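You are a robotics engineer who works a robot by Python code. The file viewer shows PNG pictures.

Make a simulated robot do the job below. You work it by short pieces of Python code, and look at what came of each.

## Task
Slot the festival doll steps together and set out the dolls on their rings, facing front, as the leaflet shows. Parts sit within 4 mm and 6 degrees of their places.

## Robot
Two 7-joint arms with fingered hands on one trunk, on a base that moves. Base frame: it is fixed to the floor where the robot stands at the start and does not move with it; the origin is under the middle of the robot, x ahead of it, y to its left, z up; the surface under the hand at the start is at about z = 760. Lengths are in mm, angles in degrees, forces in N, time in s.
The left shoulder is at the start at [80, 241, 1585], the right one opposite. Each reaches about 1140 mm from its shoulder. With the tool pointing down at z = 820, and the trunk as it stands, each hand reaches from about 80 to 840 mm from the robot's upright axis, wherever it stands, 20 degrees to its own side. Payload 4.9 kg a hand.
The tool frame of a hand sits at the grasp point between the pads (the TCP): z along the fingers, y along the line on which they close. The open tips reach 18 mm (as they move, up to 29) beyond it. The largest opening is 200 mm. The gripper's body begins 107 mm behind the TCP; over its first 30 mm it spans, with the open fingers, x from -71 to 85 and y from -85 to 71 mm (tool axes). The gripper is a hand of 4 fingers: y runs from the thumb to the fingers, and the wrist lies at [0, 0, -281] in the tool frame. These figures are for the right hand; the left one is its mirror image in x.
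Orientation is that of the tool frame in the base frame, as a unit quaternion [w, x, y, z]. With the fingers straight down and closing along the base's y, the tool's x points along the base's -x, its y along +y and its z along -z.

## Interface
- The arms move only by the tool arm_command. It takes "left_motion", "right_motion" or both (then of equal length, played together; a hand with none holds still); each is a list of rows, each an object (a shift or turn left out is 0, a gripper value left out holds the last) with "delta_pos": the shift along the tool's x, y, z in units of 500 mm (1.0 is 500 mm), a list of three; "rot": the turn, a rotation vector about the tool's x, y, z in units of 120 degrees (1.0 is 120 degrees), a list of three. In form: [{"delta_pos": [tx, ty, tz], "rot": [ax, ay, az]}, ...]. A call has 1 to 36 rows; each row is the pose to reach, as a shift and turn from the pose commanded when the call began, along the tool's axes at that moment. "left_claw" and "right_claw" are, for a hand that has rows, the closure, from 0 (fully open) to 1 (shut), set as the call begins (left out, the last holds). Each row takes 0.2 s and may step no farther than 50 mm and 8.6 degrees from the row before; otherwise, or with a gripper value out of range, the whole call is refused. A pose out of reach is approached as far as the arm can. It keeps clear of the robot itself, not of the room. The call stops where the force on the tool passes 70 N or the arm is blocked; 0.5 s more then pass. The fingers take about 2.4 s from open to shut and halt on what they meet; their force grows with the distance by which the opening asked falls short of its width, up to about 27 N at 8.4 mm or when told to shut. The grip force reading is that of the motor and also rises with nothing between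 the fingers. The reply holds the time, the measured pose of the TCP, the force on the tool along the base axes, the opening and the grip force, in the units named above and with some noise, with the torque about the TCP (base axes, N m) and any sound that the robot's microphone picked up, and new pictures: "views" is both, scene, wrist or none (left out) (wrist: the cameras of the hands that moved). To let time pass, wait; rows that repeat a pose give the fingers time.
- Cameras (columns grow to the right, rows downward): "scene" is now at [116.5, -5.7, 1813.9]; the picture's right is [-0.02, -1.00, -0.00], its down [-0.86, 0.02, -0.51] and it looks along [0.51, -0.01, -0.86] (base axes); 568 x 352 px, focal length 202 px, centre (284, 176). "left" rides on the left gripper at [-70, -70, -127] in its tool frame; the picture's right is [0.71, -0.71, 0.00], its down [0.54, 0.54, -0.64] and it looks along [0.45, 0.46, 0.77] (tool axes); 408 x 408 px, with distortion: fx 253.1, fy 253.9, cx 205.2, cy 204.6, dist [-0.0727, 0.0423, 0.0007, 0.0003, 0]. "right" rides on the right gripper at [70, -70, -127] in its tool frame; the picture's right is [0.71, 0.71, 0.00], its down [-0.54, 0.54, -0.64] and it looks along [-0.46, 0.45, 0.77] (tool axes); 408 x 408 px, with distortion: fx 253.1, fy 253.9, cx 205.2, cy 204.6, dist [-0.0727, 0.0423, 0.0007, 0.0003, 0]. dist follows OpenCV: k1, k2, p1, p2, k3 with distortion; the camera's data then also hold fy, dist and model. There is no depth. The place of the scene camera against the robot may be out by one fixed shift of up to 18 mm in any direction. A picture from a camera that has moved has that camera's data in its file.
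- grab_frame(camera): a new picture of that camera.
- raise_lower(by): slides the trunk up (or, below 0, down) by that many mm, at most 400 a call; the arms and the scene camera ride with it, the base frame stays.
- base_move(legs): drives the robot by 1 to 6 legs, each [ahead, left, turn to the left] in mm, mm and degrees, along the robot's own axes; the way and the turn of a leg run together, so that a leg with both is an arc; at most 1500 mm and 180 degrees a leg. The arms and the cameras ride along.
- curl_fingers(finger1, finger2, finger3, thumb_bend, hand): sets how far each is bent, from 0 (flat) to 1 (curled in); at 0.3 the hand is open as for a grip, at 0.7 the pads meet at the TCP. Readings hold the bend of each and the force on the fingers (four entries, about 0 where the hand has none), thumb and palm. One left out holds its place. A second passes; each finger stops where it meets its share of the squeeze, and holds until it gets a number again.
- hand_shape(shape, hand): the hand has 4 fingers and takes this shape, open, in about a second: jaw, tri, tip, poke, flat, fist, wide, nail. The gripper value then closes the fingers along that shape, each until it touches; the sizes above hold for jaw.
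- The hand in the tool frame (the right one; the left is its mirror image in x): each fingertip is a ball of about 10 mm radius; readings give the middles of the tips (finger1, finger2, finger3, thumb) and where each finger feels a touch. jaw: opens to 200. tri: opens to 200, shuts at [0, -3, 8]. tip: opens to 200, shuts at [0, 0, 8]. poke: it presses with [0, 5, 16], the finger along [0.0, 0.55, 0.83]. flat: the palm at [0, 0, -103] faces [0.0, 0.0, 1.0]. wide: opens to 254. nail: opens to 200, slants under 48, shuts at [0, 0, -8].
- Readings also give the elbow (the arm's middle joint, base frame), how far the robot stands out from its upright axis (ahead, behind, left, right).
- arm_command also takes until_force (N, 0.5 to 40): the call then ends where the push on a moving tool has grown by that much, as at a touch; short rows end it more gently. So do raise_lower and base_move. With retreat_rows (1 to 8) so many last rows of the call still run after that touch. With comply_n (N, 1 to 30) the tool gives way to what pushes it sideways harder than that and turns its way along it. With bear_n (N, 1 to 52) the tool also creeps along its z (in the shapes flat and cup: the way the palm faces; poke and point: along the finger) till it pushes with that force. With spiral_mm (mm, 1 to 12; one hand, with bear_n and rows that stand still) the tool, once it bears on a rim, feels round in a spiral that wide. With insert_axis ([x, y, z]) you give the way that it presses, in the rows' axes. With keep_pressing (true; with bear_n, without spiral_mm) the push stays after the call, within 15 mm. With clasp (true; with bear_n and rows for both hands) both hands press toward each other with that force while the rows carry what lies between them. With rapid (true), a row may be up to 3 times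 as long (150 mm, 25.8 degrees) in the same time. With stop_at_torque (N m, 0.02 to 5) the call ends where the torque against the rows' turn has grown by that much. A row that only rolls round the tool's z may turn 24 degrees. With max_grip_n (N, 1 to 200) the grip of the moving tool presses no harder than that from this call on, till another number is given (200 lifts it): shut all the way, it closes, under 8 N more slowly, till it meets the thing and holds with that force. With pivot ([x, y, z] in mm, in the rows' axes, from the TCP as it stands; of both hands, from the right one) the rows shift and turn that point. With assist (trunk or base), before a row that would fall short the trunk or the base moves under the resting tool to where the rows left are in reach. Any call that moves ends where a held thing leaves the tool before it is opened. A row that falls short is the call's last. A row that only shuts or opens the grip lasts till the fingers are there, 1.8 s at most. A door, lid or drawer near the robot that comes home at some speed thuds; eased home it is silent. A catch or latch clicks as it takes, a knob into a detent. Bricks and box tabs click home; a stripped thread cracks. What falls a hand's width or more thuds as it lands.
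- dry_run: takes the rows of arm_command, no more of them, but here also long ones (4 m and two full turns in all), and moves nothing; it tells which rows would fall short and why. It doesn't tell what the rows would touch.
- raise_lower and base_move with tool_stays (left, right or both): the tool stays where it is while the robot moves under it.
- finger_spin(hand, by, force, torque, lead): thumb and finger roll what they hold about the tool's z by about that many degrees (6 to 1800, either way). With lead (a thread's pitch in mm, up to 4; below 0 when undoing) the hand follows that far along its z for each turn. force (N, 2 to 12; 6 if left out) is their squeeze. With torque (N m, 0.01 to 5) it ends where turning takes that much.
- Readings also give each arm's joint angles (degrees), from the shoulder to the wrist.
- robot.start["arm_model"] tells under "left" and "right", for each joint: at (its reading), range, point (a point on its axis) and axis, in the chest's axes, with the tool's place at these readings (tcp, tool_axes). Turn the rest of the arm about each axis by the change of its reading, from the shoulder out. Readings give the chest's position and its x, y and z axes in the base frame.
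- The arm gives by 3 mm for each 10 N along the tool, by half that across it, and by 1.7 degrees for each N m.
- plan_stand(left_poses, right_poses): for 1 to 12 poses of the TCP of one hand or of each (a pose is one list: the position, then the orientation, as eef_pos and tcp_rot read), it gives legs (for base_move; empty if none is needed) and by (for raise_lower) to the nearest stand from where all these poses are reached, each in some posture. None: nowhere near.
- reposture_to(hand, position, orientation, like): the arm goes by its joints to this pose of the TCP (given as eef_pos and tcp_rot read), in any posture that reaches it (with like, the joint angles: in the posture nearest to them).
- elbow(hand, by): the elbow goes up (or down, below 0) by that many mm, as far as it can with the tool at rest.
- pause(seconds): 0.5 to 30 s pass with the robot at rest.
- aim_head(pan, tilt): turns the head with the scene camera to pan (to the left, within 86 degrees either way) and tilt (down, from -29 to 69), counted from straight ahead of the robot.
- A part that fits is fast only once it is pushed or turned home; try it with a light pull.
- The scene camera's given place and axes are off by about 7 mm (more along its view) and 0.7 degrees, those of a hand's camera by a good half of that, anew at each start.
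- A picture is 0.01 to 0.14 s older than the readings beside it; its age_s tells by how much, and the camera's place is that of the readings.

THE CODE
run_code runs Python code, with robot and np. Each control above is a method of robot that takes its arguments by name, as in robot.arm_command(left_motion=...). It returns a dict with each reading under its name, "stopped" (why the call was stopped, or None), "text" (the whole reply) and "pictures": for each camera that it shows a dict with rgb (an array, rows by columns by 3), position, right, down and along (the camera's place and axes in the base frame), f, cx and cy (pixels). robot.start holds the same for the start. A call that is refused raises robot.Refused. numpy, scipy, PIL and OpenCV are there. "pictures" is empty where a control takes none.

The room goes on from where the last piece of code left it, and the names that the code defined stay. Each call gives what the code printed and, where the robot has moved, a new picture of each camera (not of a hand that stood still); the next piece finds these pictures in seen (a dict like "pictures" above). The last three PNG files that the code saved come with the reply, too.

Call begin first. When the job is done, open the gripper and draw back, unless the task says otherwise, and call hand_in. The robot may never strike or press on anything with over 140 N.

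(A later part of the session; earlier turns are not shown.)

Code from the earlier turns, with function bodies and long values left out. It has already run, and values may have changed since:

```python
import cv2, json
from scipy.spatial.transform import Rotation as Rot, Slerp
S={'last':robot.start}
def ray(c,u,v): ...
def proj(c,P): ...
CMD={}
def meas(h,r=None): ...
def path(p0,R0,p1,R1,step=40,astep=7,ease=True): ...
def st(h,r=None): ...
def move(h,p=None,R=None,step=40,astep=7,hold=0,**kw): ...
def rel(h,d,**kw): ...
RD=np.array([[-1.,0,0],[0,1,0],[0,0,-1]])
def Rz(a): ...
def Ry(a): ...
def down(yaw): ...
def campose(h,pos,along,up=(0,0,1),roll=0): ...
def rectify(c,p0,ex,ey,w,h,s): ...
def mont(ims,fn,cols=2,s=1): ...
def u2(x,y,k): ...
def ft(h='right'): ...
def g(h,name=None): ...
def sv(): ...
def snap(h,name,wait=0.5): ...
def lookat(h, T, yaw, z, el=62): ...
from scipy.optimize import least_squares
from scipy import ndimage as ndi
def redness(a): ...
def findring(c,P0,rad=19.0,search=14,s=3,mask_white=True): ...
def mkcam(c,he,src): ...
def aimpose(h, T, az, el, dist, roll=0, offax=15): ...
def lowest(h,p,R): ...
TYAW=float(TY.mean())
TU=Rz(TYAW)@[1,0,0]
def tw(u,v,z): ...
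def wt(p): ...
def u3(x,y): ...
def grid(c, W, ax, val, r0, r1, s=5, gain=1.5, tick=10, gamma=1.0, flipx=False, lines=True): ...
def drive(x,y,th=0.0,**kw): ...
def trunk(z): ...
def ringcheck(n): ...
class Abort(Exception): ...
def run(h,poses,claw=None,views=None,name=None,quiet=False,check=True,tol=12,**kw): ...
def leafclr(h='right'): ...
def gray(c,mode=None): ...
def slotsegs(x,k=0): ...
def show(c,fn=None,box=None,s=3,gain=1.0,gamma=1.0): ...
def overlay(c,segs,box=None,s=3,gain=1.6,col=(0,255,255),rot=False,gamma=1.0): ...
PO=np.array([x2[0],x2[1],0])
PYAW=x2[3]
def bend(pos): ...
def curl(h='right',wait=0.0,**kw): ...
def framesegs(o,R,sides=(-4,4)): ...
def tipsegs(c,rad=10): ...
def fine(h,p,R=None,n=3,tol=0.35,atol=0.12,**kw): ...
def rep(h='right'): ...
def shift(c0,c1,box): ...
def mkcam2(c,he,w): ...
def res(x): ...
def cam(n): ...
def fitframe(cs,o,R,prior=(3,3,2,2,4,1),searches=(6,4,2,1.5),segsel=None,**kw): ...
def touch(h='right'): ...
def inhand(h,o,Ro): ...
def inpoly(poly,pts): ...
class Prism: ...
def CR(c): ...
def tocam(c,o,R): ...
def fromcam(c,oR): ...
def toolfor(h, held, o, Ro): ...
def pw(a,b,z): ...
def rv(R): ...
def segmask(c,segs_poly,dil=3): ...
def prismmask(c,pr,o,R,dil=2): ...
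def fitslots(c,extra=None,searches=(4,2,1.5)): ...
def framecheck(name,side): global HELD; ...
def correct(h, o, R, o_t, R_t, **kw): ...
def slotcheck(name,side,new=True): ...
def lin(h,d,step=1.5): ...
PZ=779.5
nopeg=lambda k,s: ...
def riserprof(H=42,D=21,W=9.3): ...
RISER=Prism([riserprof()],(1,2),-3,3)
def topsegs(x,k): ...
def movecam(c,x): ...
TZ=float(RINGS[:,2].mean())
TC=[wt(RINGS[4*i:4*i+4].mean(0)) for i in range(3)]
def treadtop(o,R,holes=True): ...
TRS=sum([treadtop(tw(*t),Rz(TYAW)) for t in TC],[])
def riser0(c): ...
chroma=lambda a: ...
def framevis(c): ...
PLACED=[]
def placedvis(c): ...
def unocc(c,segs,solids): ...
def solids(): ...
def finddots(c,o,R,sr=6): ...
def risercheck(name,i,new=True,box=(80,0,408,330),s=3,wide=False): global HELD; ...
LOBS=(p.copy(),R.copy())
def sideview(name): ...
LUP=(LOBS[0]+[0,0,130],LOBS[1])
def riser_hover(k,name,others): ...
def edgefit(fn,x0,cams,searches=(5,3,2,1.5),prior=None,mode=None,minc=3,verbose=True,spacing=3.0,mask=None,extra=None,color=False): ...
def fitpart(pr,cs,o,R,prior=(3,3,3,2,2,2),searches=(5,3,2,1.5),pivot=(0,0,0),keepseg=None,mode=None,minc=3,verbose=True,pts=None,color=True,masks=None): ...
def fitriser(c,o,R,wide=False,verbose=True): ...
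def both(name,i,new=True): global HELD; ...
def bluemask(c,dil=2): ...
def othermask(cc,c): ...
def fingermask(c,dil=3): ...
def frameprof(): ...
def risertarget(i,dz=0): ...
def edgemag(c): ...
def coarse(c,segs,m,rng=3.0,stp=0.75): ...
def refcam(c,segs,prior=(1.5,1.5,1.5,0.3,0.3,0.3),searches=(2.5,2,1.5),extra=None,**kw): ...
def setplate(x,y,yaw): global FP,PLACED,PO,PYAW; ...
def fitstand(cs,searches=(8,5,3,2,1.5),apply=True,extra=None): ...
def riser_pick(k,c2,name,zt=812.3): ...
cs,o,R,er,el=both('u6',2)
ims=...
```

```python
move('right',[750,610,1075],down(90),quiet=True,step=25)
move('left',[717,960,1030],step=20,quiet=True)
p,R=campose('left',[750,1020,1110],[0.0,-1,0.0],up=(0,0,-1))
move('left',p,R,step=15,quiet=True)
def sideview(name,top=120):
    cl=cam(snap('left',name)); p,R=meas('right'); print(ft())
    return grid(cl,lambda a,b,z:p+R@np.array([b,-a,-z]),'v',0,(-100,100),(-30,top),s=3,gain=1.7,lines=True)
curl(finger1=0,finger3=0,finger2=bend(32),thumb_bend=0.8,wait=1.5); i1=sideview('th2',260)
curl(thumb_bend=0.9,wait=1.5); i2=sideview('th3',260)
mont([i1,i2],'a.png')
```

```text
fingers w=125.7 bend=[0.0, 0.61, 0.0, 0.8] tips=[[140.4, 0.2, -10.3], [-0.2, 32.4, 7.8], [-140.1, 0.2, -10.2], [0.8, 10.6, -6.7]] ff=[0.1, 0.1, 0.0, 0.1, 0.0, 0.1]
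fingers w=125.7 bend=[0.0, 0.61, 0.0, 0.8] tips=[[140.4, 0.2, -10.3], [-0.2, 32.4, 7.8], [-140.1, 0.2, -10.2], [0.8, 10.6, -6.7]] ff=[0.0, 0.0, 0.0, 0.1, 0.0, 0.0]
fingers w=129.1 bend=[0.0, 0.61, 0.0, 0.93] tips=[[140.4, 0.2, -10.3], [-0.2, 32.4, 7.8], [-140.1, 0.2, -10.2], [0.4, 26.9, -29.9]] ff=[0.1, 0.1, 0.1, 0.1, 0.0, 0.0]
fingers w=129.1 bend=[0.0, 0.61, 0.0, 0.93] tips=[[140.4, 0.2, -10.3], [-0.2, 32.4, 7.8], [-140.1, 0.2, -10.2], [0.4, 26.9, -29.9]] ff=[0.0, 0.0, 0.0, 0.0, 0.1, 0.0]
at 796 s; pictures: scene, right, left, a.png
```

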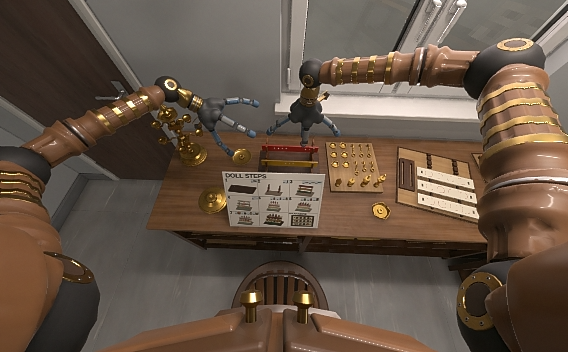

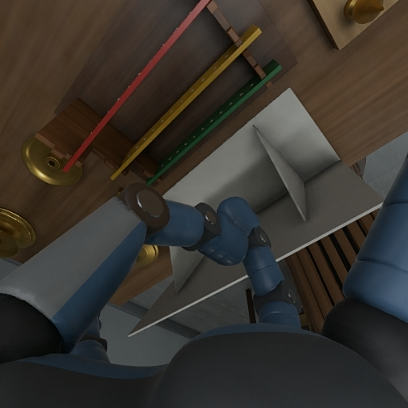

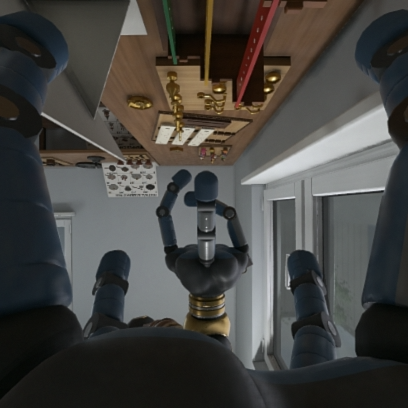

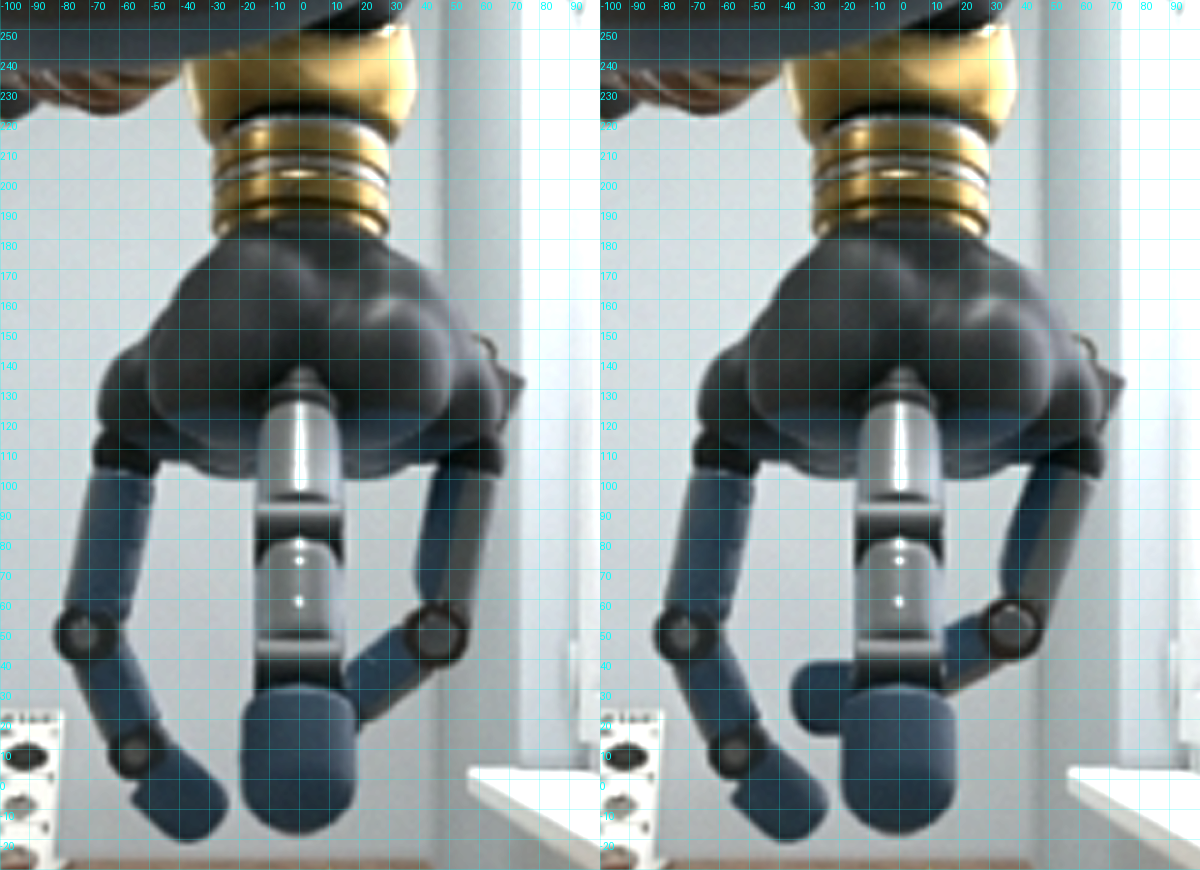

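```python
move('left',*LUP,step=20,quiet=True)
c1=cam(snap('right','lf0')); move('right',[720,700,1060],down(110),quiet=True,step=20); c2=cam(snap('right','lf1')); c3=cam('k3')
def ledge(x,k): 
    A=np.array([x[0]+x[2]*-1,560,x[1]]);B=np.array([x[0]+x[2],900,x[1]]); t=np.array([3.5,0,-2.])*x[3]
    return [(A,B,None),(A+t,B+t,None)]
ms=[fingermask(c) for c in (c1,c2)]
mont([overlay(c,ledge([588.5,1023,2.5,1],0),box=(110,150,408,370),s=2.6,gain=1.8) for c in (c1,c2)],'a.png')
```

```text
at 800 s; pictures: scene, right, left, a.png
```

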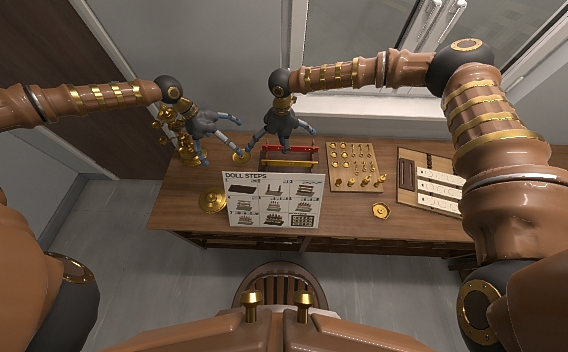

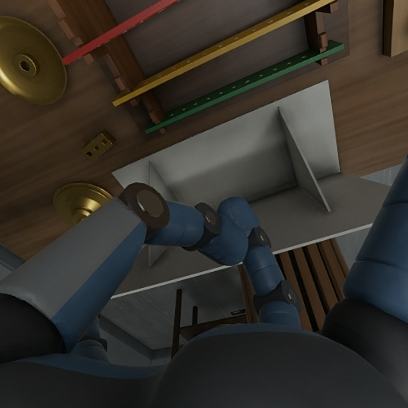

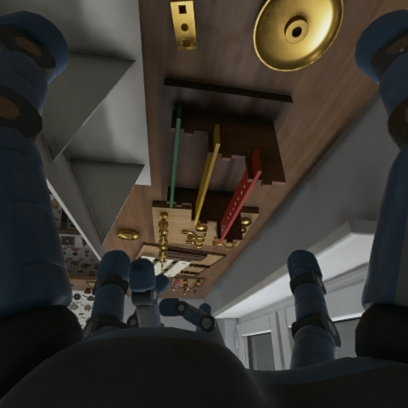

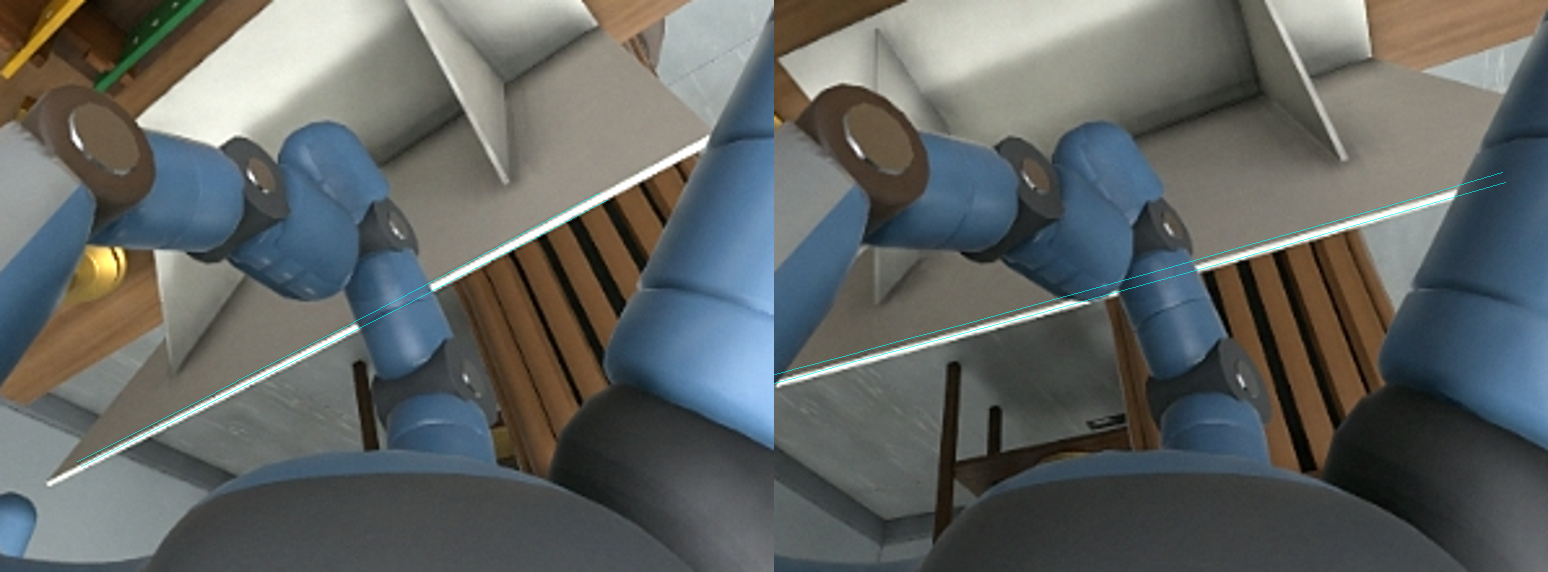

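```python
def dens(P,step=1.0):
    P=np.array(P,float); return np.vstack([np.linspace(P[i],P[i+1],int(np.linalg.norm(P[i+1]-P[i])/step)+2) for i in range(len(P)-1)])
THUMB=dens([(28,-9),(30,-15),(35,-19),(42,-20),(49,-17),(59,-1),(56,5),(61,14),(81,40),(88.5,48),(84,57),(70,103)])
FRONT=dens([(-29,-10),(-33,-18),(-43,-22),(-49,-19),(-61,-7),(-59,-1),(-68,9),(-79,40),(-86,48),(-80,58),(-69,103),(-68,135),(-52,148),(-42,170),(-29,180),(-29,215),(-39,235),(-39,250),(-48,281)])
def side(P,tcp,th):
    c,s=np.cos(np.radians(th)),np.sin(np.radians(th)); return np.array(tcp)+np.c_[P[:,0]*c-P[:,1]*s,P[:,0]*s+P[:,1]*c]
def boxd(Q,x0,x1,z0,z1):
    dx=np.maximum(x0-Q[:,0],Q[:,0]-x1); dz=np.maximum(z0-Q[:,1],Q[:,1]-z1)
    return np.where((dx<0)&(dz<0),np.maximum(dx,dz),np.hypot(np.maximum(dx,0),np.maximum(dz,0))).min()
LEAF=dens([(589.5,1022),(440,763)])
def treadpose(i,f,th,gap=0.0):
    # tread bottom-front edge f from the step's front, underside passing gap above the step's front corner (or edge on the step)
    x0=PO[0]-93+62*i; z0=PZ+45*(i+1); t=np.radians(th)
    F=np.array([x0+f,z0+gap+min(f,0)*np.tan(t)])
    return F+29*np.array([np.cos(t),np.sin(t)])+(5.5+9.5)*np.array([-np.sin(t),np.cos(t)])
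def clear(i,tcp,th):
    x0=PO[0]-93+62*(i+1); z1=PZ+45*(i+2)
    T=side(THUMB,tcp,th);Fq=side(FRONT,tcp,th); TR=side(dens([(-29,-15),(29,-15),(29,-7)]),tcp,th)
    return dict(thumb=round(boxd(T,x0+9,x0+15,z1-43,z1),1),tread=round(boxd(TR,x0,x0+15,z1-45,z1),1),leaf=round(float(np.linalg.norm(Fq[:,None]-LEAF[None],axis=2).min()),1))
for th,f in ((17,-12),(19,-11),(20,-10.5)):
    e=treadpose(0,f,th); print(th,f,e,clear(0,e,th))
e=treadpose(0,-11.5,19)
for dz,dx,th in ((0,0,19),(5,0,18),(10,-0.5,16.5),(20,-1.5,13),(30,-1.5,10),(40,-1,7),(60,3,3),(90,15,0)):
    print(dz,dx,th,clear(0,e+[dx,dz],th))
for th,f in ((25,-7),(28,-4)):
    e=treadpose(1,f,th); print(th,f,e,clear(1,e,th))
```

```text
17 -12 [690.6 843.7] {'thumb': np.float64(2.9), 'tread': np.float64(18.5), 'leaf': 15.6}
19 -11 [690.8 844.3] {'thumb': np.float64(3.4), 'tread': np.float64(18.2), 'leaf': 9.0}
20 -10.5 [690.9 844.7] {'thumb': np.float64(3.6), 'tread': np.float64(18.0), 'leaf': 5.6}
0 0 19 {'thumb': np.float64(3.9), 'tread': np.float64(18.7), 'leaf': 8.4}
5 0 18 {'thumb': np.float64(3.5), 'tread': np.float64(18.7), 'leaf': 13.5}
10 -0.5 16.5 {'thumb': np.float64(3.6), 'tread': np.float64(19.4), 'leaf': 18.6}
20 -1.5 13 {'thumb': np.float64(5.8), 'tread': np.float64(20.8), 'leaf': 20.1}
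30 -1.5 10 {'thumb': np.float64(8.2), 'tread': np.float64(21.3), 'leaf': 21.1}
40 -1 7 {'thumb': np.float64(10.9), 'tread': np.float64(21.6), 'leaf': 19.8}
60 3 3 {'thumb': np.float64(21.3), 'tread': np.float64(28.0), 'leaf': 29.1}
90 15 0 {'thumb': np.float64(44.8), 'tread': np.float64(50.2), 'leaf': 41.9}
25 -7 [754.2 892.1] {'thumb': np.float64(4.3), 'tread': np.float64(16.4), 'leaf': 54.9}
28 -4 [755.8 894.2] {'thumb': np.float64(4.3), 'tread': np.float64(14.8), 'leaf': 49.5}
at 800 s; pictures: none, as the robot has not moved
```

```python
move('right',[760,540,1030],down(90),quiet=True,step=25)
curl(finger1=0,finger3=0,finger2=bend(46),thumb_bend=bend(39),wait=2.0)
drive(50,60)
def treadloops():
    return [[(-29,-145),(29,-145),(29,145),(-29,145)]]+[[(-8.75,s*120-4.75),(8.75,s*120-4.75),(8.75,s*120+4.75),(-8.75,s*120+4.75)] for s in (-1,1)]
TREAD=Prism(treadloops(),(0,1),0,8)
move('right',tw(TC[0][0]*0-85.4,0,930),down(TYAW+90),step=30,quiet=True)
move('right',tw(-85.4,0,825),step=12,quiet=True)
c=cam(snap('right','t0')); c2=refcam(c,TRS,minc=6); print(wt(c['tcp'][0]),wt(c2['tcp'][0]),ft())
overlay(c2,TRS+tipsegs(c2),box=(60,0,408,330),s=2.2,gain=1.5).save('a.png')
```

```text
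fingers w=132.0 bend=[0.0, 0.55, 0.0, 0.58] tips=[[140.4, 0.2, -10.3], [0.5, 47.0, 7.5], [-140.1, 0.2, -10.2], [0.0, -39.3, 8.5]] ff=[0.1, 0.0, 0.0, 0.1, 0.1, 0.1]
base [50.2, 55.3, 0.2] None L [ 711.9  320.7 1056.5] R [ 753.2  -89.3 1031. ]
cam right [-2.2  0.  -1.2] [-2.52, 0.25, -0.68, -0.14, -0.42, 0.1]
[-84.8   1.5 824.1] [-87.3   1.1 823.4] fingers w=132.0 bend=[0.0, 0.55, 0.0, 0.58] tips=[[140.4, 0.2, -10.3], [0.5, 47.0, 7.5], [-140.1, 0.2, -10.2], [0.0, -39.3, 8.5]] ff=[0.0, 0.0, 0.0, 0.0, 0.1, 0.0]
at 816 s; pictures: scene, right, left, a.png
```

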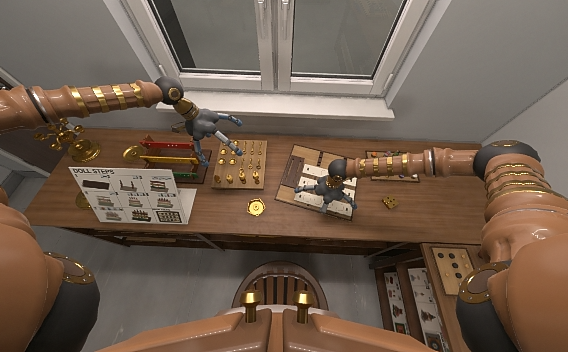

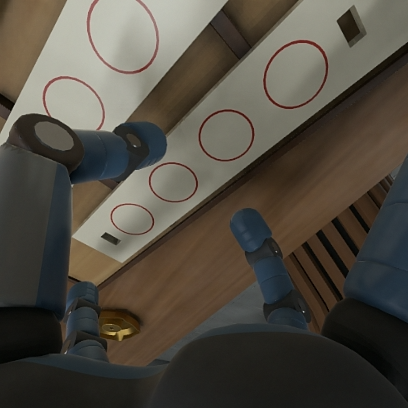

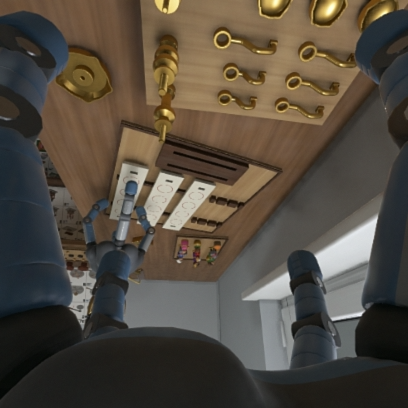

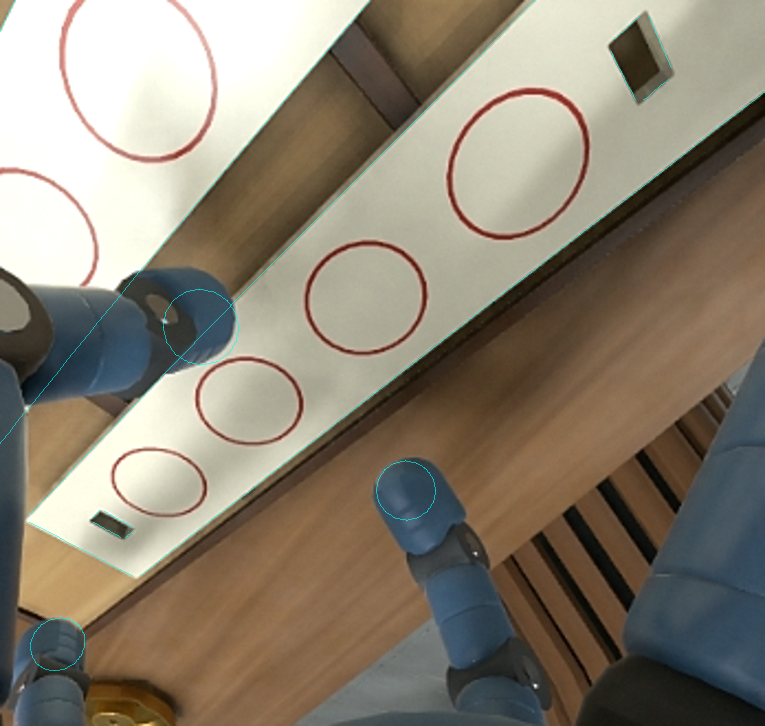

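```python
def tread_draw(c2,uc,name,others,pull=14):
    d=tw(uc-2,0,799.5)-c2['tcp'][0]
    rel('right',[d[0],d[1],0],quiet=True)
    r=run('right',lin('right',[0,0,d[2]],1.5),until_force=2)
    if r['stopped']: raise Abort('touch')
    r=run('right',lin('right',-TU*(pull+3),1.5),until_force=2.5)
    r=run('right',lin('right',TU*3.5,1.5),quiet=True)
    c=cam(snap('right',name)); o,R,sg=fittread(c,tw(uc-pull,0,TZ-8),Rz(TYAW),prior=(4,2,0.7,0.1,0.1,2),searches=(9,6,3,2,1.5))
    p,Rt=c['tcp']; print('tread in tool axes',np.round(Rz(TYAW).T@(o+[0,0,8]-p),2).tolist(),rv(Rz(TYAW).T@R),ft())
    overlay(c,sg[0],box=(60,0,408,330),s=2.2,gain=1.5).save('a.png')
    return c,o,R
def fittread(c,o,R,prior=(2,2,2,2,3,2),searches=(5,3,2,1.5),masks=None,keep=None,verbose=True):
    cs=c if isinstance(c,list) else [c]
    def ks(k,s):
        if keep is not None and not keep(k,s): return False
        hole=abs(s[0][0])<10 and 110<abs(s[0][1])<130
        return (not hole) or (s[0][2]>7.9 and s[1][2]>7.9)
    return fitpart(TREAD,cs,o,R,pivot=(0,0,5),prior=prior,searches=searches,minc=5,keepseg=ks,masks=masks,verbose=verbose)
c,o,R=tread_draw(c2,-85.4,'t1',None)
```

```text
right t=820.2 p=[ 557.6 -148.   800. ] err=[-2.9  1.3 -1.1] aerr=[0.1 0.2 0.1] F=[0.9, -0.3, -0.1] T=[-0.03, 0.05, -0.02] w=132.0 ff=0.0 stop=None
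right t=823.1 p=[ 545.8 -145.4  799.9] err=[ 1.7 -0.7 -1.2] aerr=[ 0.1  0.1 -0.1] F=[0.3, -0.4, -0.3] T=[-0.02, -0.04, 0.01] w=131.4 ff=0.0 stop=stopped in row 12 (right hand): the force on the tool changed by as much as was asked; the commanded pose now lies on the row's line, as far along as the tool got
fit [4.21, 1.35, 1.44, 0.02, 0.03, 0.48] n 320 med 0.08 per view [320]
tread in tool axes [0.99, -0.71, -14.12] [0.02, 0.03, 0.48] fingers w=132.0 bend=[0.0, 0.55, 0.0, 0.58] tips=[[140.4, 0.2, -10.3], [0.5, 47.0, 7.5], [-140.1, 0.2, -10.2], [0.7, -39.4, 8.6]] ff=[0.1, 0.0, 0.0, 0.0, 0.0, 0.0]
at 825 s; pictures: scene, right, a.png
```

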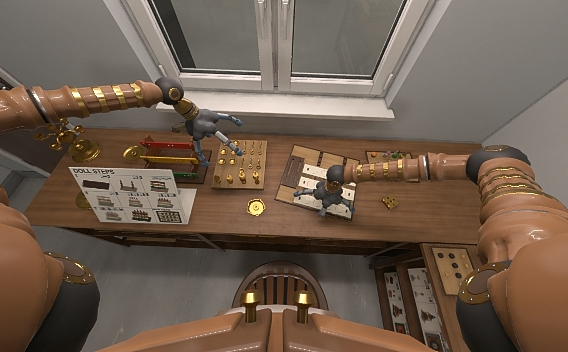

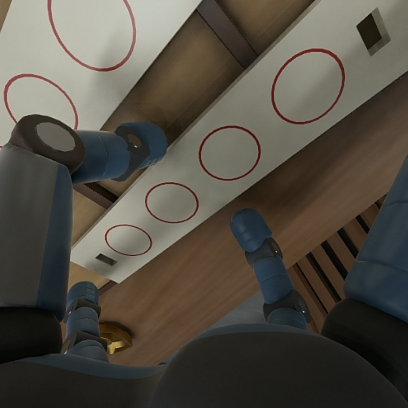

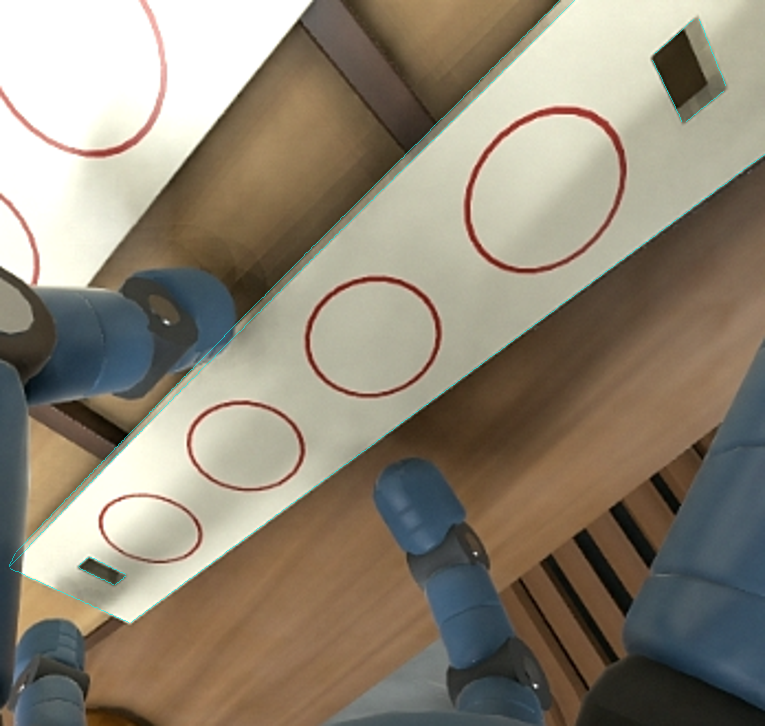

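```python
def tread_pick(c,o,R,name,top=-6.2):
    p,Rt=c['tcp']; d=o+[0,0,8-top]-p; yaw=np.degrees(np.arctan2(R[1,0],R[0,0]))-(np.degrees(np.arctan2(Rt[1,0],Rt[0,0]))+90)
    yaw=(yaw+180)%360-180; print('move',d,yaw)
    move('right',CMD['right'][0]+[d[0],d[1],0],Rz(yaw)@CMD['right'][1],quiet=True)
    r=run('right',lin('right',[0,0,d[2]],1.0),until_force=2)
    curl(finger2=bend(40),thumb_bend=bend(39.5)); curl(finger2=bend(36),thumb_bend=bend(36)); curl(finger2=bend(33),thumb_bend=bend(33),wait=0.7); print(touch(),S['last']['right_mean force'])
    ff=S['last']['right_finger forces']
    if min(ff[1],ff[4])<3: raise Abort('weak grip')
    r=run('right',lin('right',[0,0,16],2),until_force=4)
    c=cam(snap('right',name)); p,Rt=c['tcp']; Ro=Rt@RD.T@Rz(-90)
    o,R,sg=fittread(c,p+Ro@[0,0,top-8],Ro,searches=(7,4,2,1.5)); print('in hand',np.round(Ro.T@(o+R@[0,0,8]-p),2).tolist(),rv(Ro.T@R),ft(),touch(),S['last']['right_mean force'])
    overlay(c,sg[0],box=(60,0,408,330),s=2.2,gain=1.5).save('a.png')
    return tocam(c,o,R)
HELD=tread_pick(c,o,R,'t2')
```

```text
move [ 0.8 -0.9 -7.9] 0.39578614550802627
right t=827.0 p=[ 549.4 -145.7  791.9] err=[-0.5  1.6 -0.1] aerr=[-0.1  0.1  0.2] F=[0.0, 0.0, -0.1] T=[0.0, -0.03, -0.02] w=131.9 ff=0.1 stop=None
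fingers w=132.0 bend=[0.0, 0.57, 0.0, 0.58] tips=[[140.4, 0.2, -10.3], [-0.4, 42.6, 8.0], [-140.1, 0.2, -10.2], [0.7, -39.4, 8.6]] ff=[0.0, 0.0, 0.0, 0.1, 0.1, 0.0]
fingers w=131.7 bend=[0.0, 0.59, 0.0, 0.58] tips=[[140.4, 0.2, -10.3], [-0.7, 36.8, 9.0], [-140.1, 0.2, -10.2], [0.1, -36.1, 7.5]] ff=[0.0, 2.2, 0.1, 0.0, 1.6, 0.0]
fingers w=131.4 bend=[0.0, 0.59, 0.0, 0.61] tips=[[140.4, 0.2, -10.3], [-0.2, 38.1, 9.1], [-140.1, 0.2, -10.2], [-0.1, -36.5, 9.8]] ff=[0.0, 4.2, 0.1, 0.0, 4.8, 0.1]
[None, [0.4, 30.7, 11.4], None, [-0.6, -28.8, 11.4]] [-0.01, -0.13, 0.65]
right t=833.2 p=[ 551.7 -147.   808.7] err=[1.8 0.3 0.7] aerr=[0.1 0.1 0.2] F=[-0.2, 0.0, -0.7] T=[0.0, 0.0, 0.01] w=130.4 ff=6.4 stop=None
fit [-4.55, -2.96, -11.02, 0.26, 15.6, -1.8] n 269 med 0.14 per view [269]
in hand [-3.75, -2.99, -17.33] [0.26, 15.6, -1.8] fingers w=130.4 bend=[0.0, 0.58, 0.0, 0.59] tips=[[140.4, 0.2, -10.3], [-2.4, 38.0, 9.1], [-140.1, 0.2, -10.2], [-0.5, -34.8, 6.8]] ff=[0.0, 6.7, 0.1, 0.1, 6.7, 0.0] [None, [-1.6, 31.6, 9.1], None, [-0.4, -27.3, 6.7]] [0.31, 0.04, -1.17]
at 834 s; pictures: scene, right, a.png
```

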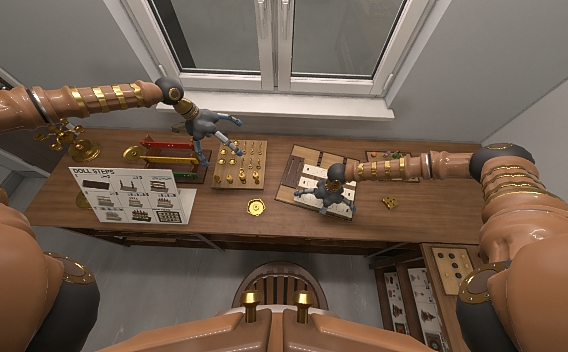

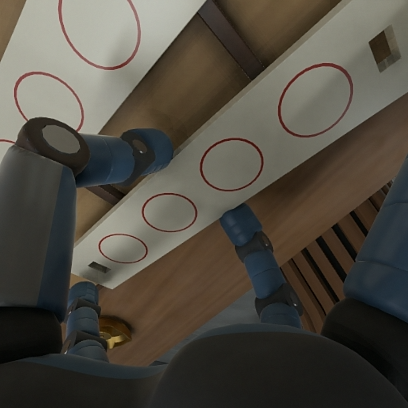

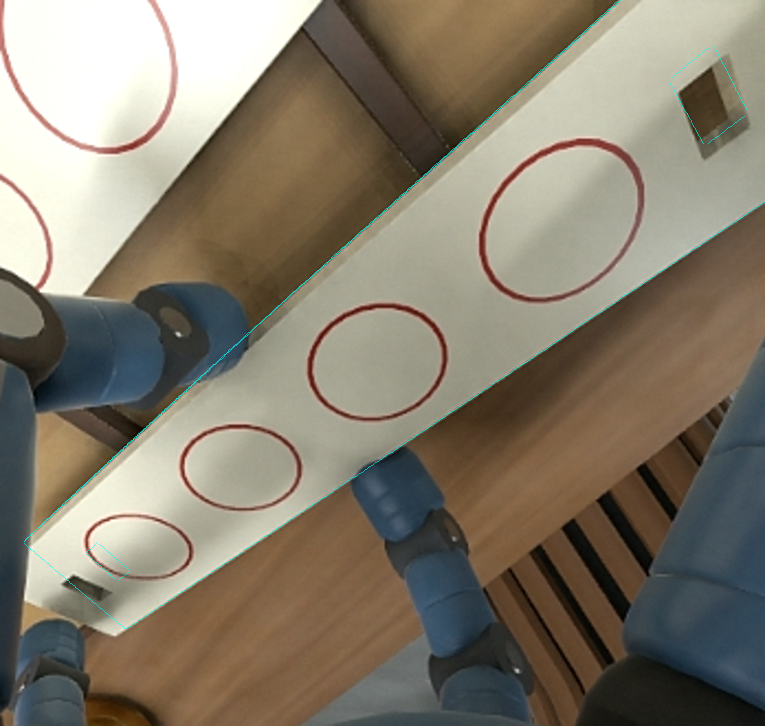

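```python
def ringpts(c,o,R,search=8,mask=None):
    out=[]; m=fingermask(c,dil=1) if mask is None else mask; rad=18.7; s=3; W=2*(rad+search+5)
    for y in (-84,-28,28,84):
        P0=o+R@[0,y,8]
        if (P0-c['position'])@c['along']<30: continue
        uv=proj(c,P0)[0]
        if not(0<uv[0]<407 and 0<uv[1]<407): continue
        rd=redness(rectify(c,P0,R[:,0],R[:,1],W,W,s)); rd=rd-ndi.median_filter(rd,size=15); rd=np.clip(rd,-0.02,0.15)
        n=int((rad+3)*s); yy,xx=np.mgrid[-n:n+1,-n:n+1]/s; t=np.exp(-(np.hypot(xx,yy)-rad)**2/2.0).astype(np.float32)
        mm=cv2.matchTemplate(rd.astype(np.float32),t,cv2.TM_CCORR)/t.sum(); j,i=np.unravel_index(mm.argmax(),mm.shape)
        if mm.max()<0.006: continue
        cx=(i+n+0.5)/s-W/2; cy=(j+n+0.5)/s-W/2; rs=np.arange(-2.5,2.51,0.1)
        for th in np.linspace(0,2*np.pi,24,endpoint=False):
            v=np.mean([ndi.map_coordinates(rd,[(cy+np.sin(th+d)*(rad+rs)+W/2)*s-0.5,(cx+np.cos(th+d)*(rad+rs)+W/2)*s-0.5],order=1) for d in (-0.06,0,0.06)],0); v=np.clip(v,0,None)
            if v.max()<0.012: continue
            r=rad+(v**2*rs).sum()/(v**2).sum(); q=proj(c,P0+R@[cx+r*np.cos(th),cy+r*np.sin(th),0])[0]
            if 3<q[0]<404 and 3<q[1]<404 and not m[int(q[1]),int(q[0])]: out.append((y,q))
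    return out
def fitrings(cs,o,R,prior=(2,2,2,2,4,2),masks=None,verbose=True):
    o0,R0=o,R; x=np.zeros(6); pv=np.array([0,0,5.])
    def pose(x):
        Rr=R0@Rot.from_rotvec(np.radians(x[3:6])).as_matrix(); return o0+R0@(x[:3]+pv)-Rr@pv,Rr
    for it,se in enumerate((10,3)):
        o,R=pose(x); D=[]
        for k,c in enumerate(cs):
            for y,q in ringpts(c,o,R,se,None if masks is None else masks[k]): D.append((y,*ray(c,*q)))
        Y=np.array([d[0] for d in D]);O=np.array([d[1] for d in D]);Dr=np.array([d[2] for d in D])
        def e_(x):
            oo,Rr=pose(x); a=(O-oo)@Rr; d=Dr@Rr; Q=a+d*((8-a[:,2])/d[:,2])[:,None]; return np.hypot(Q[:,0],Q[:,1]-Y)-18.7
        def res(x):
            e=e_(x); return np.r_[2.5*np.sign(e)*0.4*np.sqrt(np.log1p((e/0.4)**2)),x/np.array(prior)]
        x=least_squares(lambda x:np.r_[e_(x),x/np.array(prior)],x,loss='soft_l1').x; x=least_squares(res,x).x
    if verbose: print('rings',len(D),np.round(x,2).tolist(),round(float(np.median(np.abs(e_(x)))),2))
    return pose(x)
def treadfit(cs,o,R,prior=(2,2,2,2,4,2),masks=None,keep=None,verbose=True):
    o,R=fitrings(cs,o,R,prior,masks,verbose)
    def ks(k,s):
        if keep is not None and not keep(k,s): return False
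        hole=abs(s[0][0])<10 and 110<abs(s[0][1])<130
        return (not hole) or (s[0][2]>7.9 and s[1][2]>7.9)
    return fitpart(TREAD,cs,o,R,pivot=(0,0,5),prior=(0.15,0.15,0.15,0.15,0.4,0.15),searches=(1.5,1.2),minc=4,keepseg=ks,masks=masks,verbose=verbose)
def treadinhand(name,top=-6.2,new=True):
    c=cam(snap('right',name) if new else name); p,Rt=c['tcp']; Ro=Rt@RD.T@Rz(-90)
    o,R,sg=treadfit([c],p+Ro@[0,0,top-8],Ro); print('in hand',np.round(Ro.T@(o+R@[0,0,8]-p),2).tolist(),rv(Ro.T@R),ft(),touch(),S['last']['right_mean force'])
    overlay(c,sg[0],box=(60,0,408,330),s=2.2,gain=1.5).save('a.png')
    return tocam(c,o,R)
HELD=treadinhand('t2',new=False)
```

```text
rings 96 [-0.27, 1.44, 1.7, -0.16, -3.6, -1.75] 0.03
fit [0.05, 0.02, -0.18, 0.03, -0.2, 0.0] n 311 med 0.17 per view [311]
in hand [-0.41, 1.47, -4.68] [-0.13, -3.8, -1.75] fingers w=130.4 bend=[0.0, 0.58, 0.0, 0.59] tips=[[140.4, 0.2, -10.3], [-2.4, 38.0, 9.1], [-140.1, 0.2, -10.2], [-0.5, -34.8, 6.8]] ff=[0.0, 6.7, 0.1, 0.1, 6.7, 0.0] [None, [-1.6, 31.6, 9.1], None, [-0.4, -27.3, 6.7]] [0.31, 0.04, -1.17]
at 834 s; pictures: a.png
```

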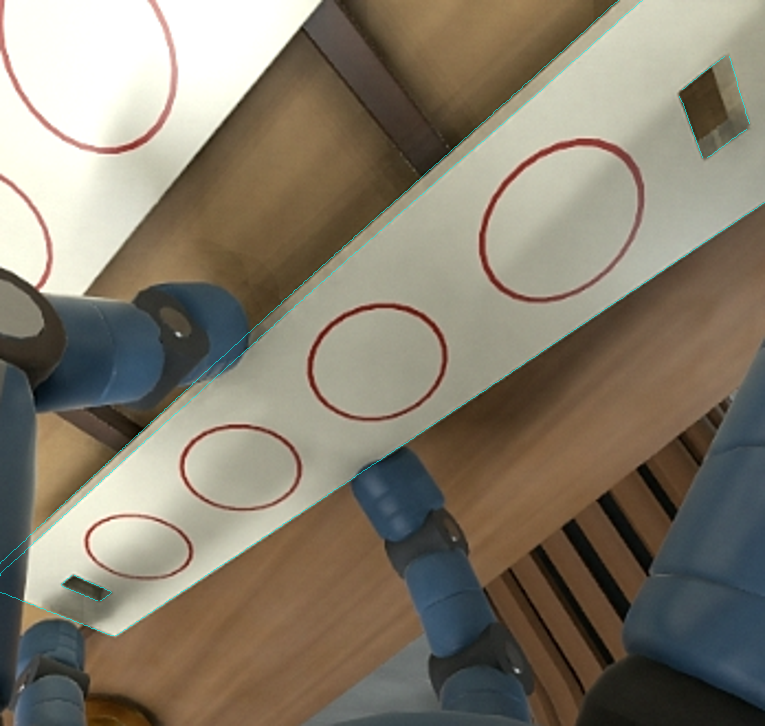

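```python
rel('right',[0,0,110],step=15,quiet=True)
move('right',[740,-100,1010],down(90+PYAW+1.75),step=20,quiet=True)
HELD=treadinhand('t3')
drive(55,700)
move('left',*LOBS,step=20,quiet=True)
HELD=treadinhand('t4')
```

```text
rings 96 [-0.51, 1.05, 1.83, -0.32, -3.51, -1.81] 0.03
fit [0.11, 0.01, -0.19, 0.0, -0.21, 0.04] n 288 med 0.19 per view [288]
in hand [-0.59, 1.08, -4.56] [-0.32, -3.72, -1.77] fingers w=130.4 bend=[0.0, 0.58, 0.0, 0.59] tips=[[140.4, 0.2, -10.3], [-2.4, 38.0, 9.1], [-140.1, 0.2, -10.2], [-0.5, -34.8, 6.8]] ff=[0.0, 6.7, 0.1, 0.1, 6.7, 0.0] [None, [-2.5, 31.5, 9.0], None, [-0.1, -26.9, 6.9]] [-0.19, -0.29, -0.94]
base [54.6, 691.4, 0.3] None L [ 715.8  955.7 1056.5] R [ 745.7  536.4 1010. ]
rings 96 [-0.31, 1.12, 1.9, -0.26, -3.54, -1.84] 0.03
fit [0.07, -0.05, -0.17, -0.02, -0.26, 0.03] n 294 med 0.18 per view [294]
in hand [-0.42, 1.08, -4.48] [-0.28, -3.8, -1.81] fingers w=130.4 bend=[0.0, 0.58, 0.0, 0.59] tips=[[140.4, 0.2, -10.3], [-2.4, 38.0, 9.1], [-140.1, 0.2, -10.2], [-0.5, -34.8, 6.8]] ff=[0.1, 6.7, 0.0, 0.1, 6.7, 0.0] [None, [-1.7, 31.2, 9.2], None, [-0.3, -26.9, 6.2]] [0.07, 0.38, -1.07]
at 847 s; pictures: scene, right, left, a.png
```

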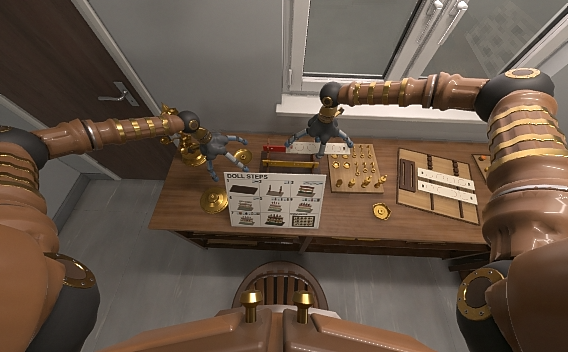

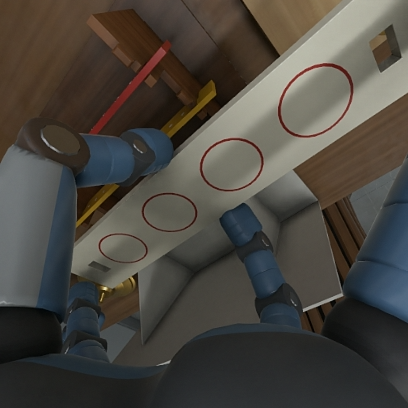

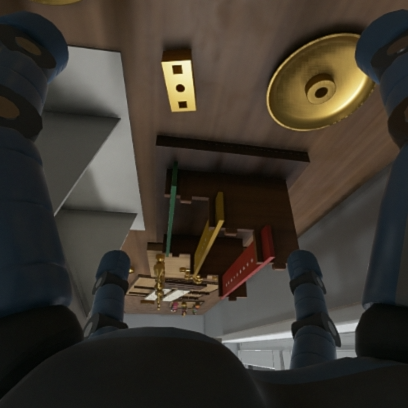

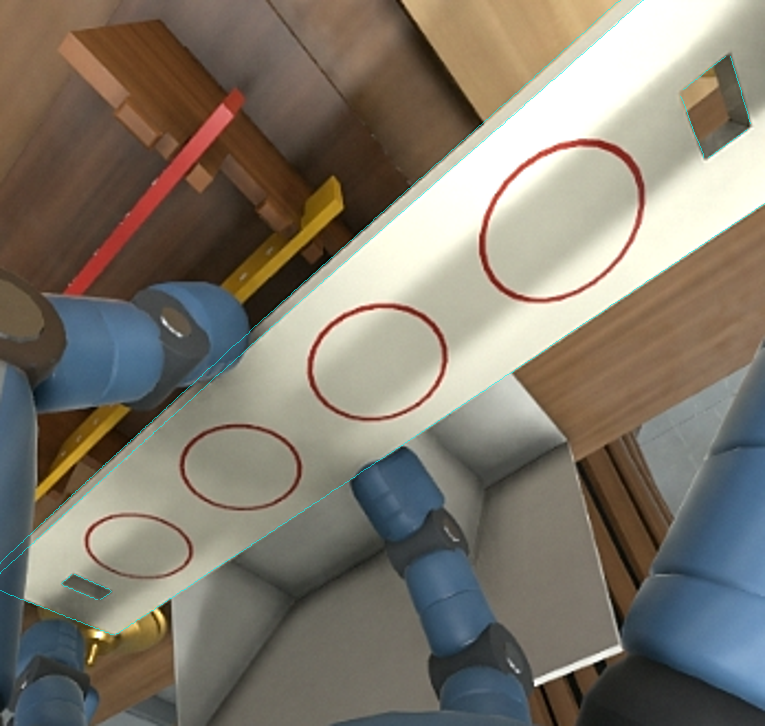

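```python
def treadtarget(i,f=2.0,phi=0.0,gap=0.0,dy=0.0):
    t=np.radians(phi); R=Rz(PYAW)@Ry(-phi)
    F=pw(-93+62*i+f,dy,PZ+45*(i+1)+gap+min(f,0)*np.tan(t))
    return F+R@[29,0,0],R
def clear2(i,p,R):
    a=Rz(-PYAW)@(p-PO); th=np.degrees(np.arctan2(R[0,2],-R[2,2])); tp=S['last']['right_fingertips'][3]
    tcp=np.array([PO[0]+a[0],p[2]]); x0=PO[0]-93+62*(i+1); z1=PZ+45*(i+2)
    T=side(THUMB+[-tp[1]-37,8.4-tp[2]],tcp,th);Fq=side(FRONT,tcp,th)
    return dict(th=round(float(th),1),thumb=round(float(boxd(T,x0+9,x0+15,z1-43,z1)),1),leaf=round(float(np.linalg.norm(Fq[:,None]-LEAF[None],axis=2).min()),1))
WP=[(-11+18,3.8,100),(-11+6,7,62),(-11+1,11,42),(-11.5,14,30),(-12,17,20),(-11.5,19.5,10),(-11,21,0)]
for f,phi,gap in WP:
    p,R=toolfor('right',HELD,*treadtarget(0,f,phi,gap)); print(f,phi,gap,p,clear2(0,p,R))
ps=[toolfor('right',HELD,*treadtarget(0,*w)) for w in WP]
move('right',ps[0][0]+[0,0,50],ps[0][1],step=20,quiet=True)
for p,R in ps[:3]: r=move('right',p,R,step=5,astep=1.5,until_force=3,quiet=True)
print(st('right'))
def treadcheck(name,i,new=True,refit=True):
    global HELD
    c=cam(snap('right',name) if new else name); cl=cam(snap('left',name+'l') if new else name+'l'); o,R=fromcam(c,HELD)
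    o,R,sg=treadfit([c],o,R,prior=(3,3,3,3,6,3),verbose=False); H=tocam(c,o,R)
    cs=[]; om=othermask(cl,c)
    for cc in (c,cl):
        segs=unocc(cc,framevis(cc)+placedvis(cc),solids()+[(TREAD,o,R)])
        cs.append(refcam(cc,segs,extra=prismmask(cc,TREAD,o,R,dil=2)|(om if cc is cl else False),minc=2))
    o,R=fromcam(cs[0],H)
    def rep_(o,R,tag):
        W=lambda q:np.round(Rz(-PYAW)@(o+R@np.array(q,float)-pw(-93+62*i,0,PZ+45*(i+1))),1).tolist()
        print(tag,'front edge R',W([-29,-120,0]),'L',W([-29,120,0]),'turn',rv(Rz(-PYAW)@R))
    rep_(o,R,'right view:')
    ks=lambda k,s:len(unocc(cs[k],[(o+R@s[0],o+R@s[1])],solids()))>0 and not(abs(s[0][0])<10 and 110<abs(s[0][1])<130 and min(s[0][2],s[1][2])<7.9)
    ol,Rl,sgl=fitpart(TREAD,cs[1:],o,R,pivot=(0,0,5),prior=(1.5,0.5,1,0.2,0.7,0.2),searches=(2.5,2,1.5),minc=5,keepseg=lambda k,s:ks(1,s),masks=[fingermask(cl)|om],verbose=False)
    rep_(ol,Rl,'left view: '); print(S['last']['right_mean force'],S['last']['right_finger forces'],clear2(i,*cs[0]['tcp']))
    HELD=H
    u,v=proj(cs[1],o+R@[0,120,0])[0]; box=(int(u-45),int(v-45),int(u+45),int(v+45))
    vs=lambda cc:unocc(cc,framevis(cc)+placedvis(cc),solids()+[(TREAD,o,R)])
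    mont([overlay(cs[0],[(o+R@a,o+R@b) for a,b in TREAD.visible(R.T@(cs[0]['position']-o))]+vs(cs[0]),box=(60,0,408,310),s=1.8,gain=1.6),overlay(cs[1],sgl[0]+vs(cs[1]),box=box,s=6.2,gain=1.8,rot=True)],'a.png')
    return cs,o,R,ol,Rl
cs,o,R,ol,Rl=treadcheck('t5',0)
```

```text
7 3.8 100 [715.  654.8 939.1] {'th': 0.0, 'thumb': 51.2, 'leaf': 50.1}
-5 7 62 [702.2 655.  902.1] {'th': 3.2, 'thumb': 18.0, 'leaf': 37.5}
-10 11 42 [696.  655.2 882.7] {'th': 7.2, 'thumb': 7.0, 'leaf': 26.1}
-11.5 14 30 [693.5 655.2 871.1] {'th': 10.2, 'thumb': 5.5, 'leaf': 26.4}
-12 17 20 [691.9 655.2 861.6] {'th': 13.2, 'thumb': 4.8, 'leaf': 23.1}
-11.5 19.5 10 [691.5 655.2 852.3] {'th': 15.7, 'thumb': 4.2, 'leaf': 22.2}
-11 21 0 [691.4 655.2 842.7] {'th': 17.2, 'thumb': 4.8, 'leaf': 15.3}
right t=855.2 p=[696.5 655.3 882. ] err=[ 0.5  0.1 -0.7] aerr=[-0.   0.1  0.2] F=[0.8, 0.0, -0.6] T=[-0.03, 0.03, -0.01] w=130.4 ff=6.9 stop=None
cam right [-1.5 -0.8  0. ] [-1.64, -0.49, 0.73, -0.1, -0.03, -0.03]
cam left [-0.8 -0.8  0. ] [-0.95, -1.02, -0.44, -0.08, -0.14, 0.07]
right view: front edge R [-10.9, -120.4, 40.7] L [-11.3, 119.6, 39.5] turn [-0.28, -11.02, 0.13]
left view:  front edge R [-10.8, -120.3, 40.2] L [-11.2, 119.7, 38.5] turn [-0.39, -10.98, 0.13]
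[0.07, -0.01, -0.76] [0.0, 6.8, 0.0, 0.0, 6.6, 0.0] {'th': 7.2, 'thumb': 8.0, 'leaf': 25.2}
at 856 s; pictures: scene, right, a.png
```

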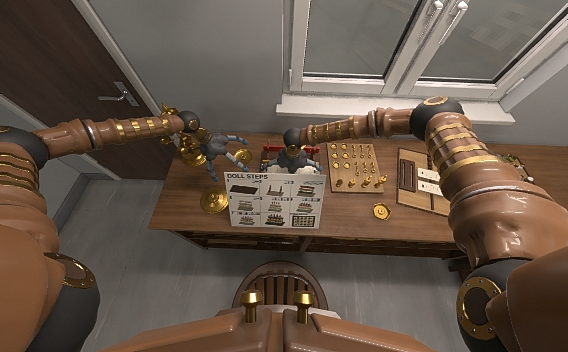

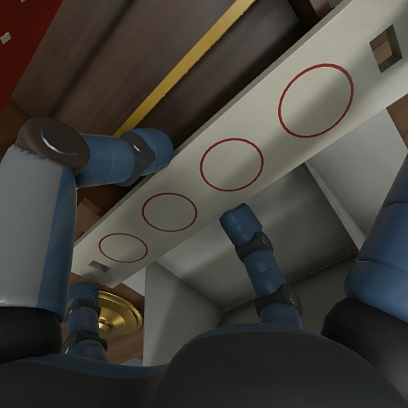

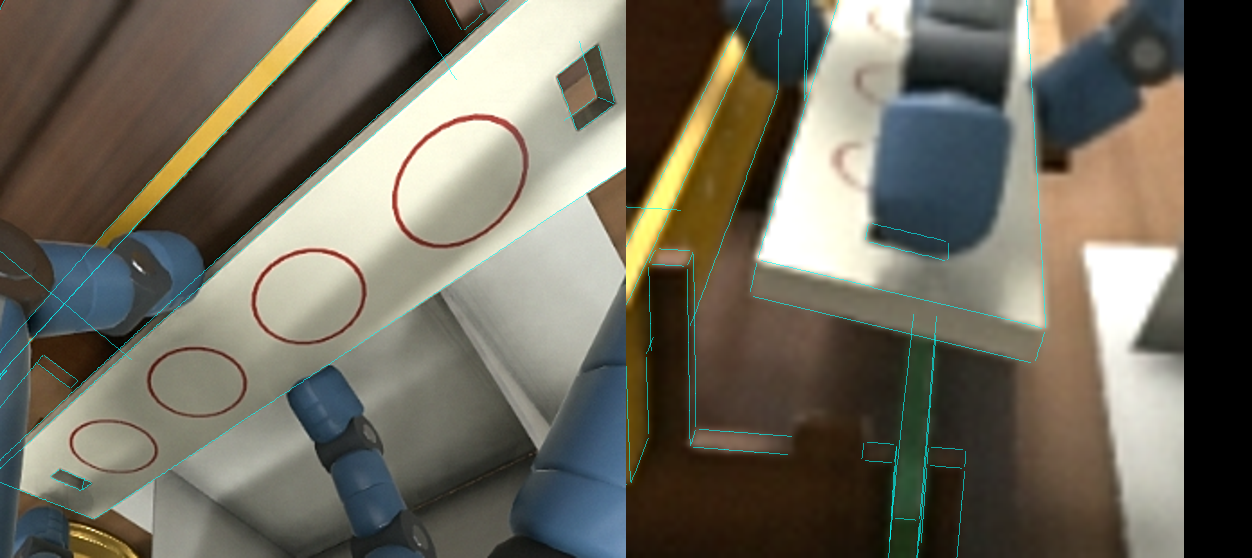

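```python
def tread_go(i,o,R,wps,**kw):
    # increments relative to the measured pose
    pm,_=meas('right'); p0,R0_=CMD['right']; ps=[]; pa,Ra=p0,R0_
    for w in wps:
        ot,Rt_=treadtarget(i,*w); dR=Rt_@R.T; pb=p0+(ot+dR@(pm-o)-pm); Rb=dR@R0_
        ps+=path(pa,Ra,pb,Rb,kw.get('step',2.5),1.0,False); pa,Ra=pb,Rb
    return run('right',ps,until_force=kw.get('F',2.5))
tread_go(0,o,R,[(-11.5,14,30),(-11.5,17,20),(-10.5,20,6)])
cs,o,R,ol,Rl=treadcheck('t6',0)
```

```text
right t=859.6 p=[695.4 655.8 849.5] err=[1.9 0.3 0.5] aerr=[0.1 0.1 0.2] F=[-0.2, 0.4, -1.4] T=[-0.01, 0.01, 0.02] w=130.4 ff=6.6 stop=None
cam right [-2.2 -0.8 -1.2] [-2.66, -0.72, -1.05, -0.06, -0.21, -0.02]
cam left [-0.8 -0.8  0. ] [-0.97, -0.81, -0.3, -0.07, -0.12, 0.07]
right view: front edge R [-10.2, -120.1, 2.2] L [-10.0, 119.9, 1.7] turn [-0.12, -20.01, -0.04]
left view:  front edge R [-10.2, -120.0, 1.8] L [-9.8, 120.0, 1.4] turn [-0.12, -19.84, -0.08]
[0.2, -0.16, -0.96] [0.0, 6.9, 0.0, 0.1, 6.5, 0.1] {'th': 16.3, 'thumb': 3.0, 'leaf': 21.6}
at 861 s; pictures: scene, right, a.png
```

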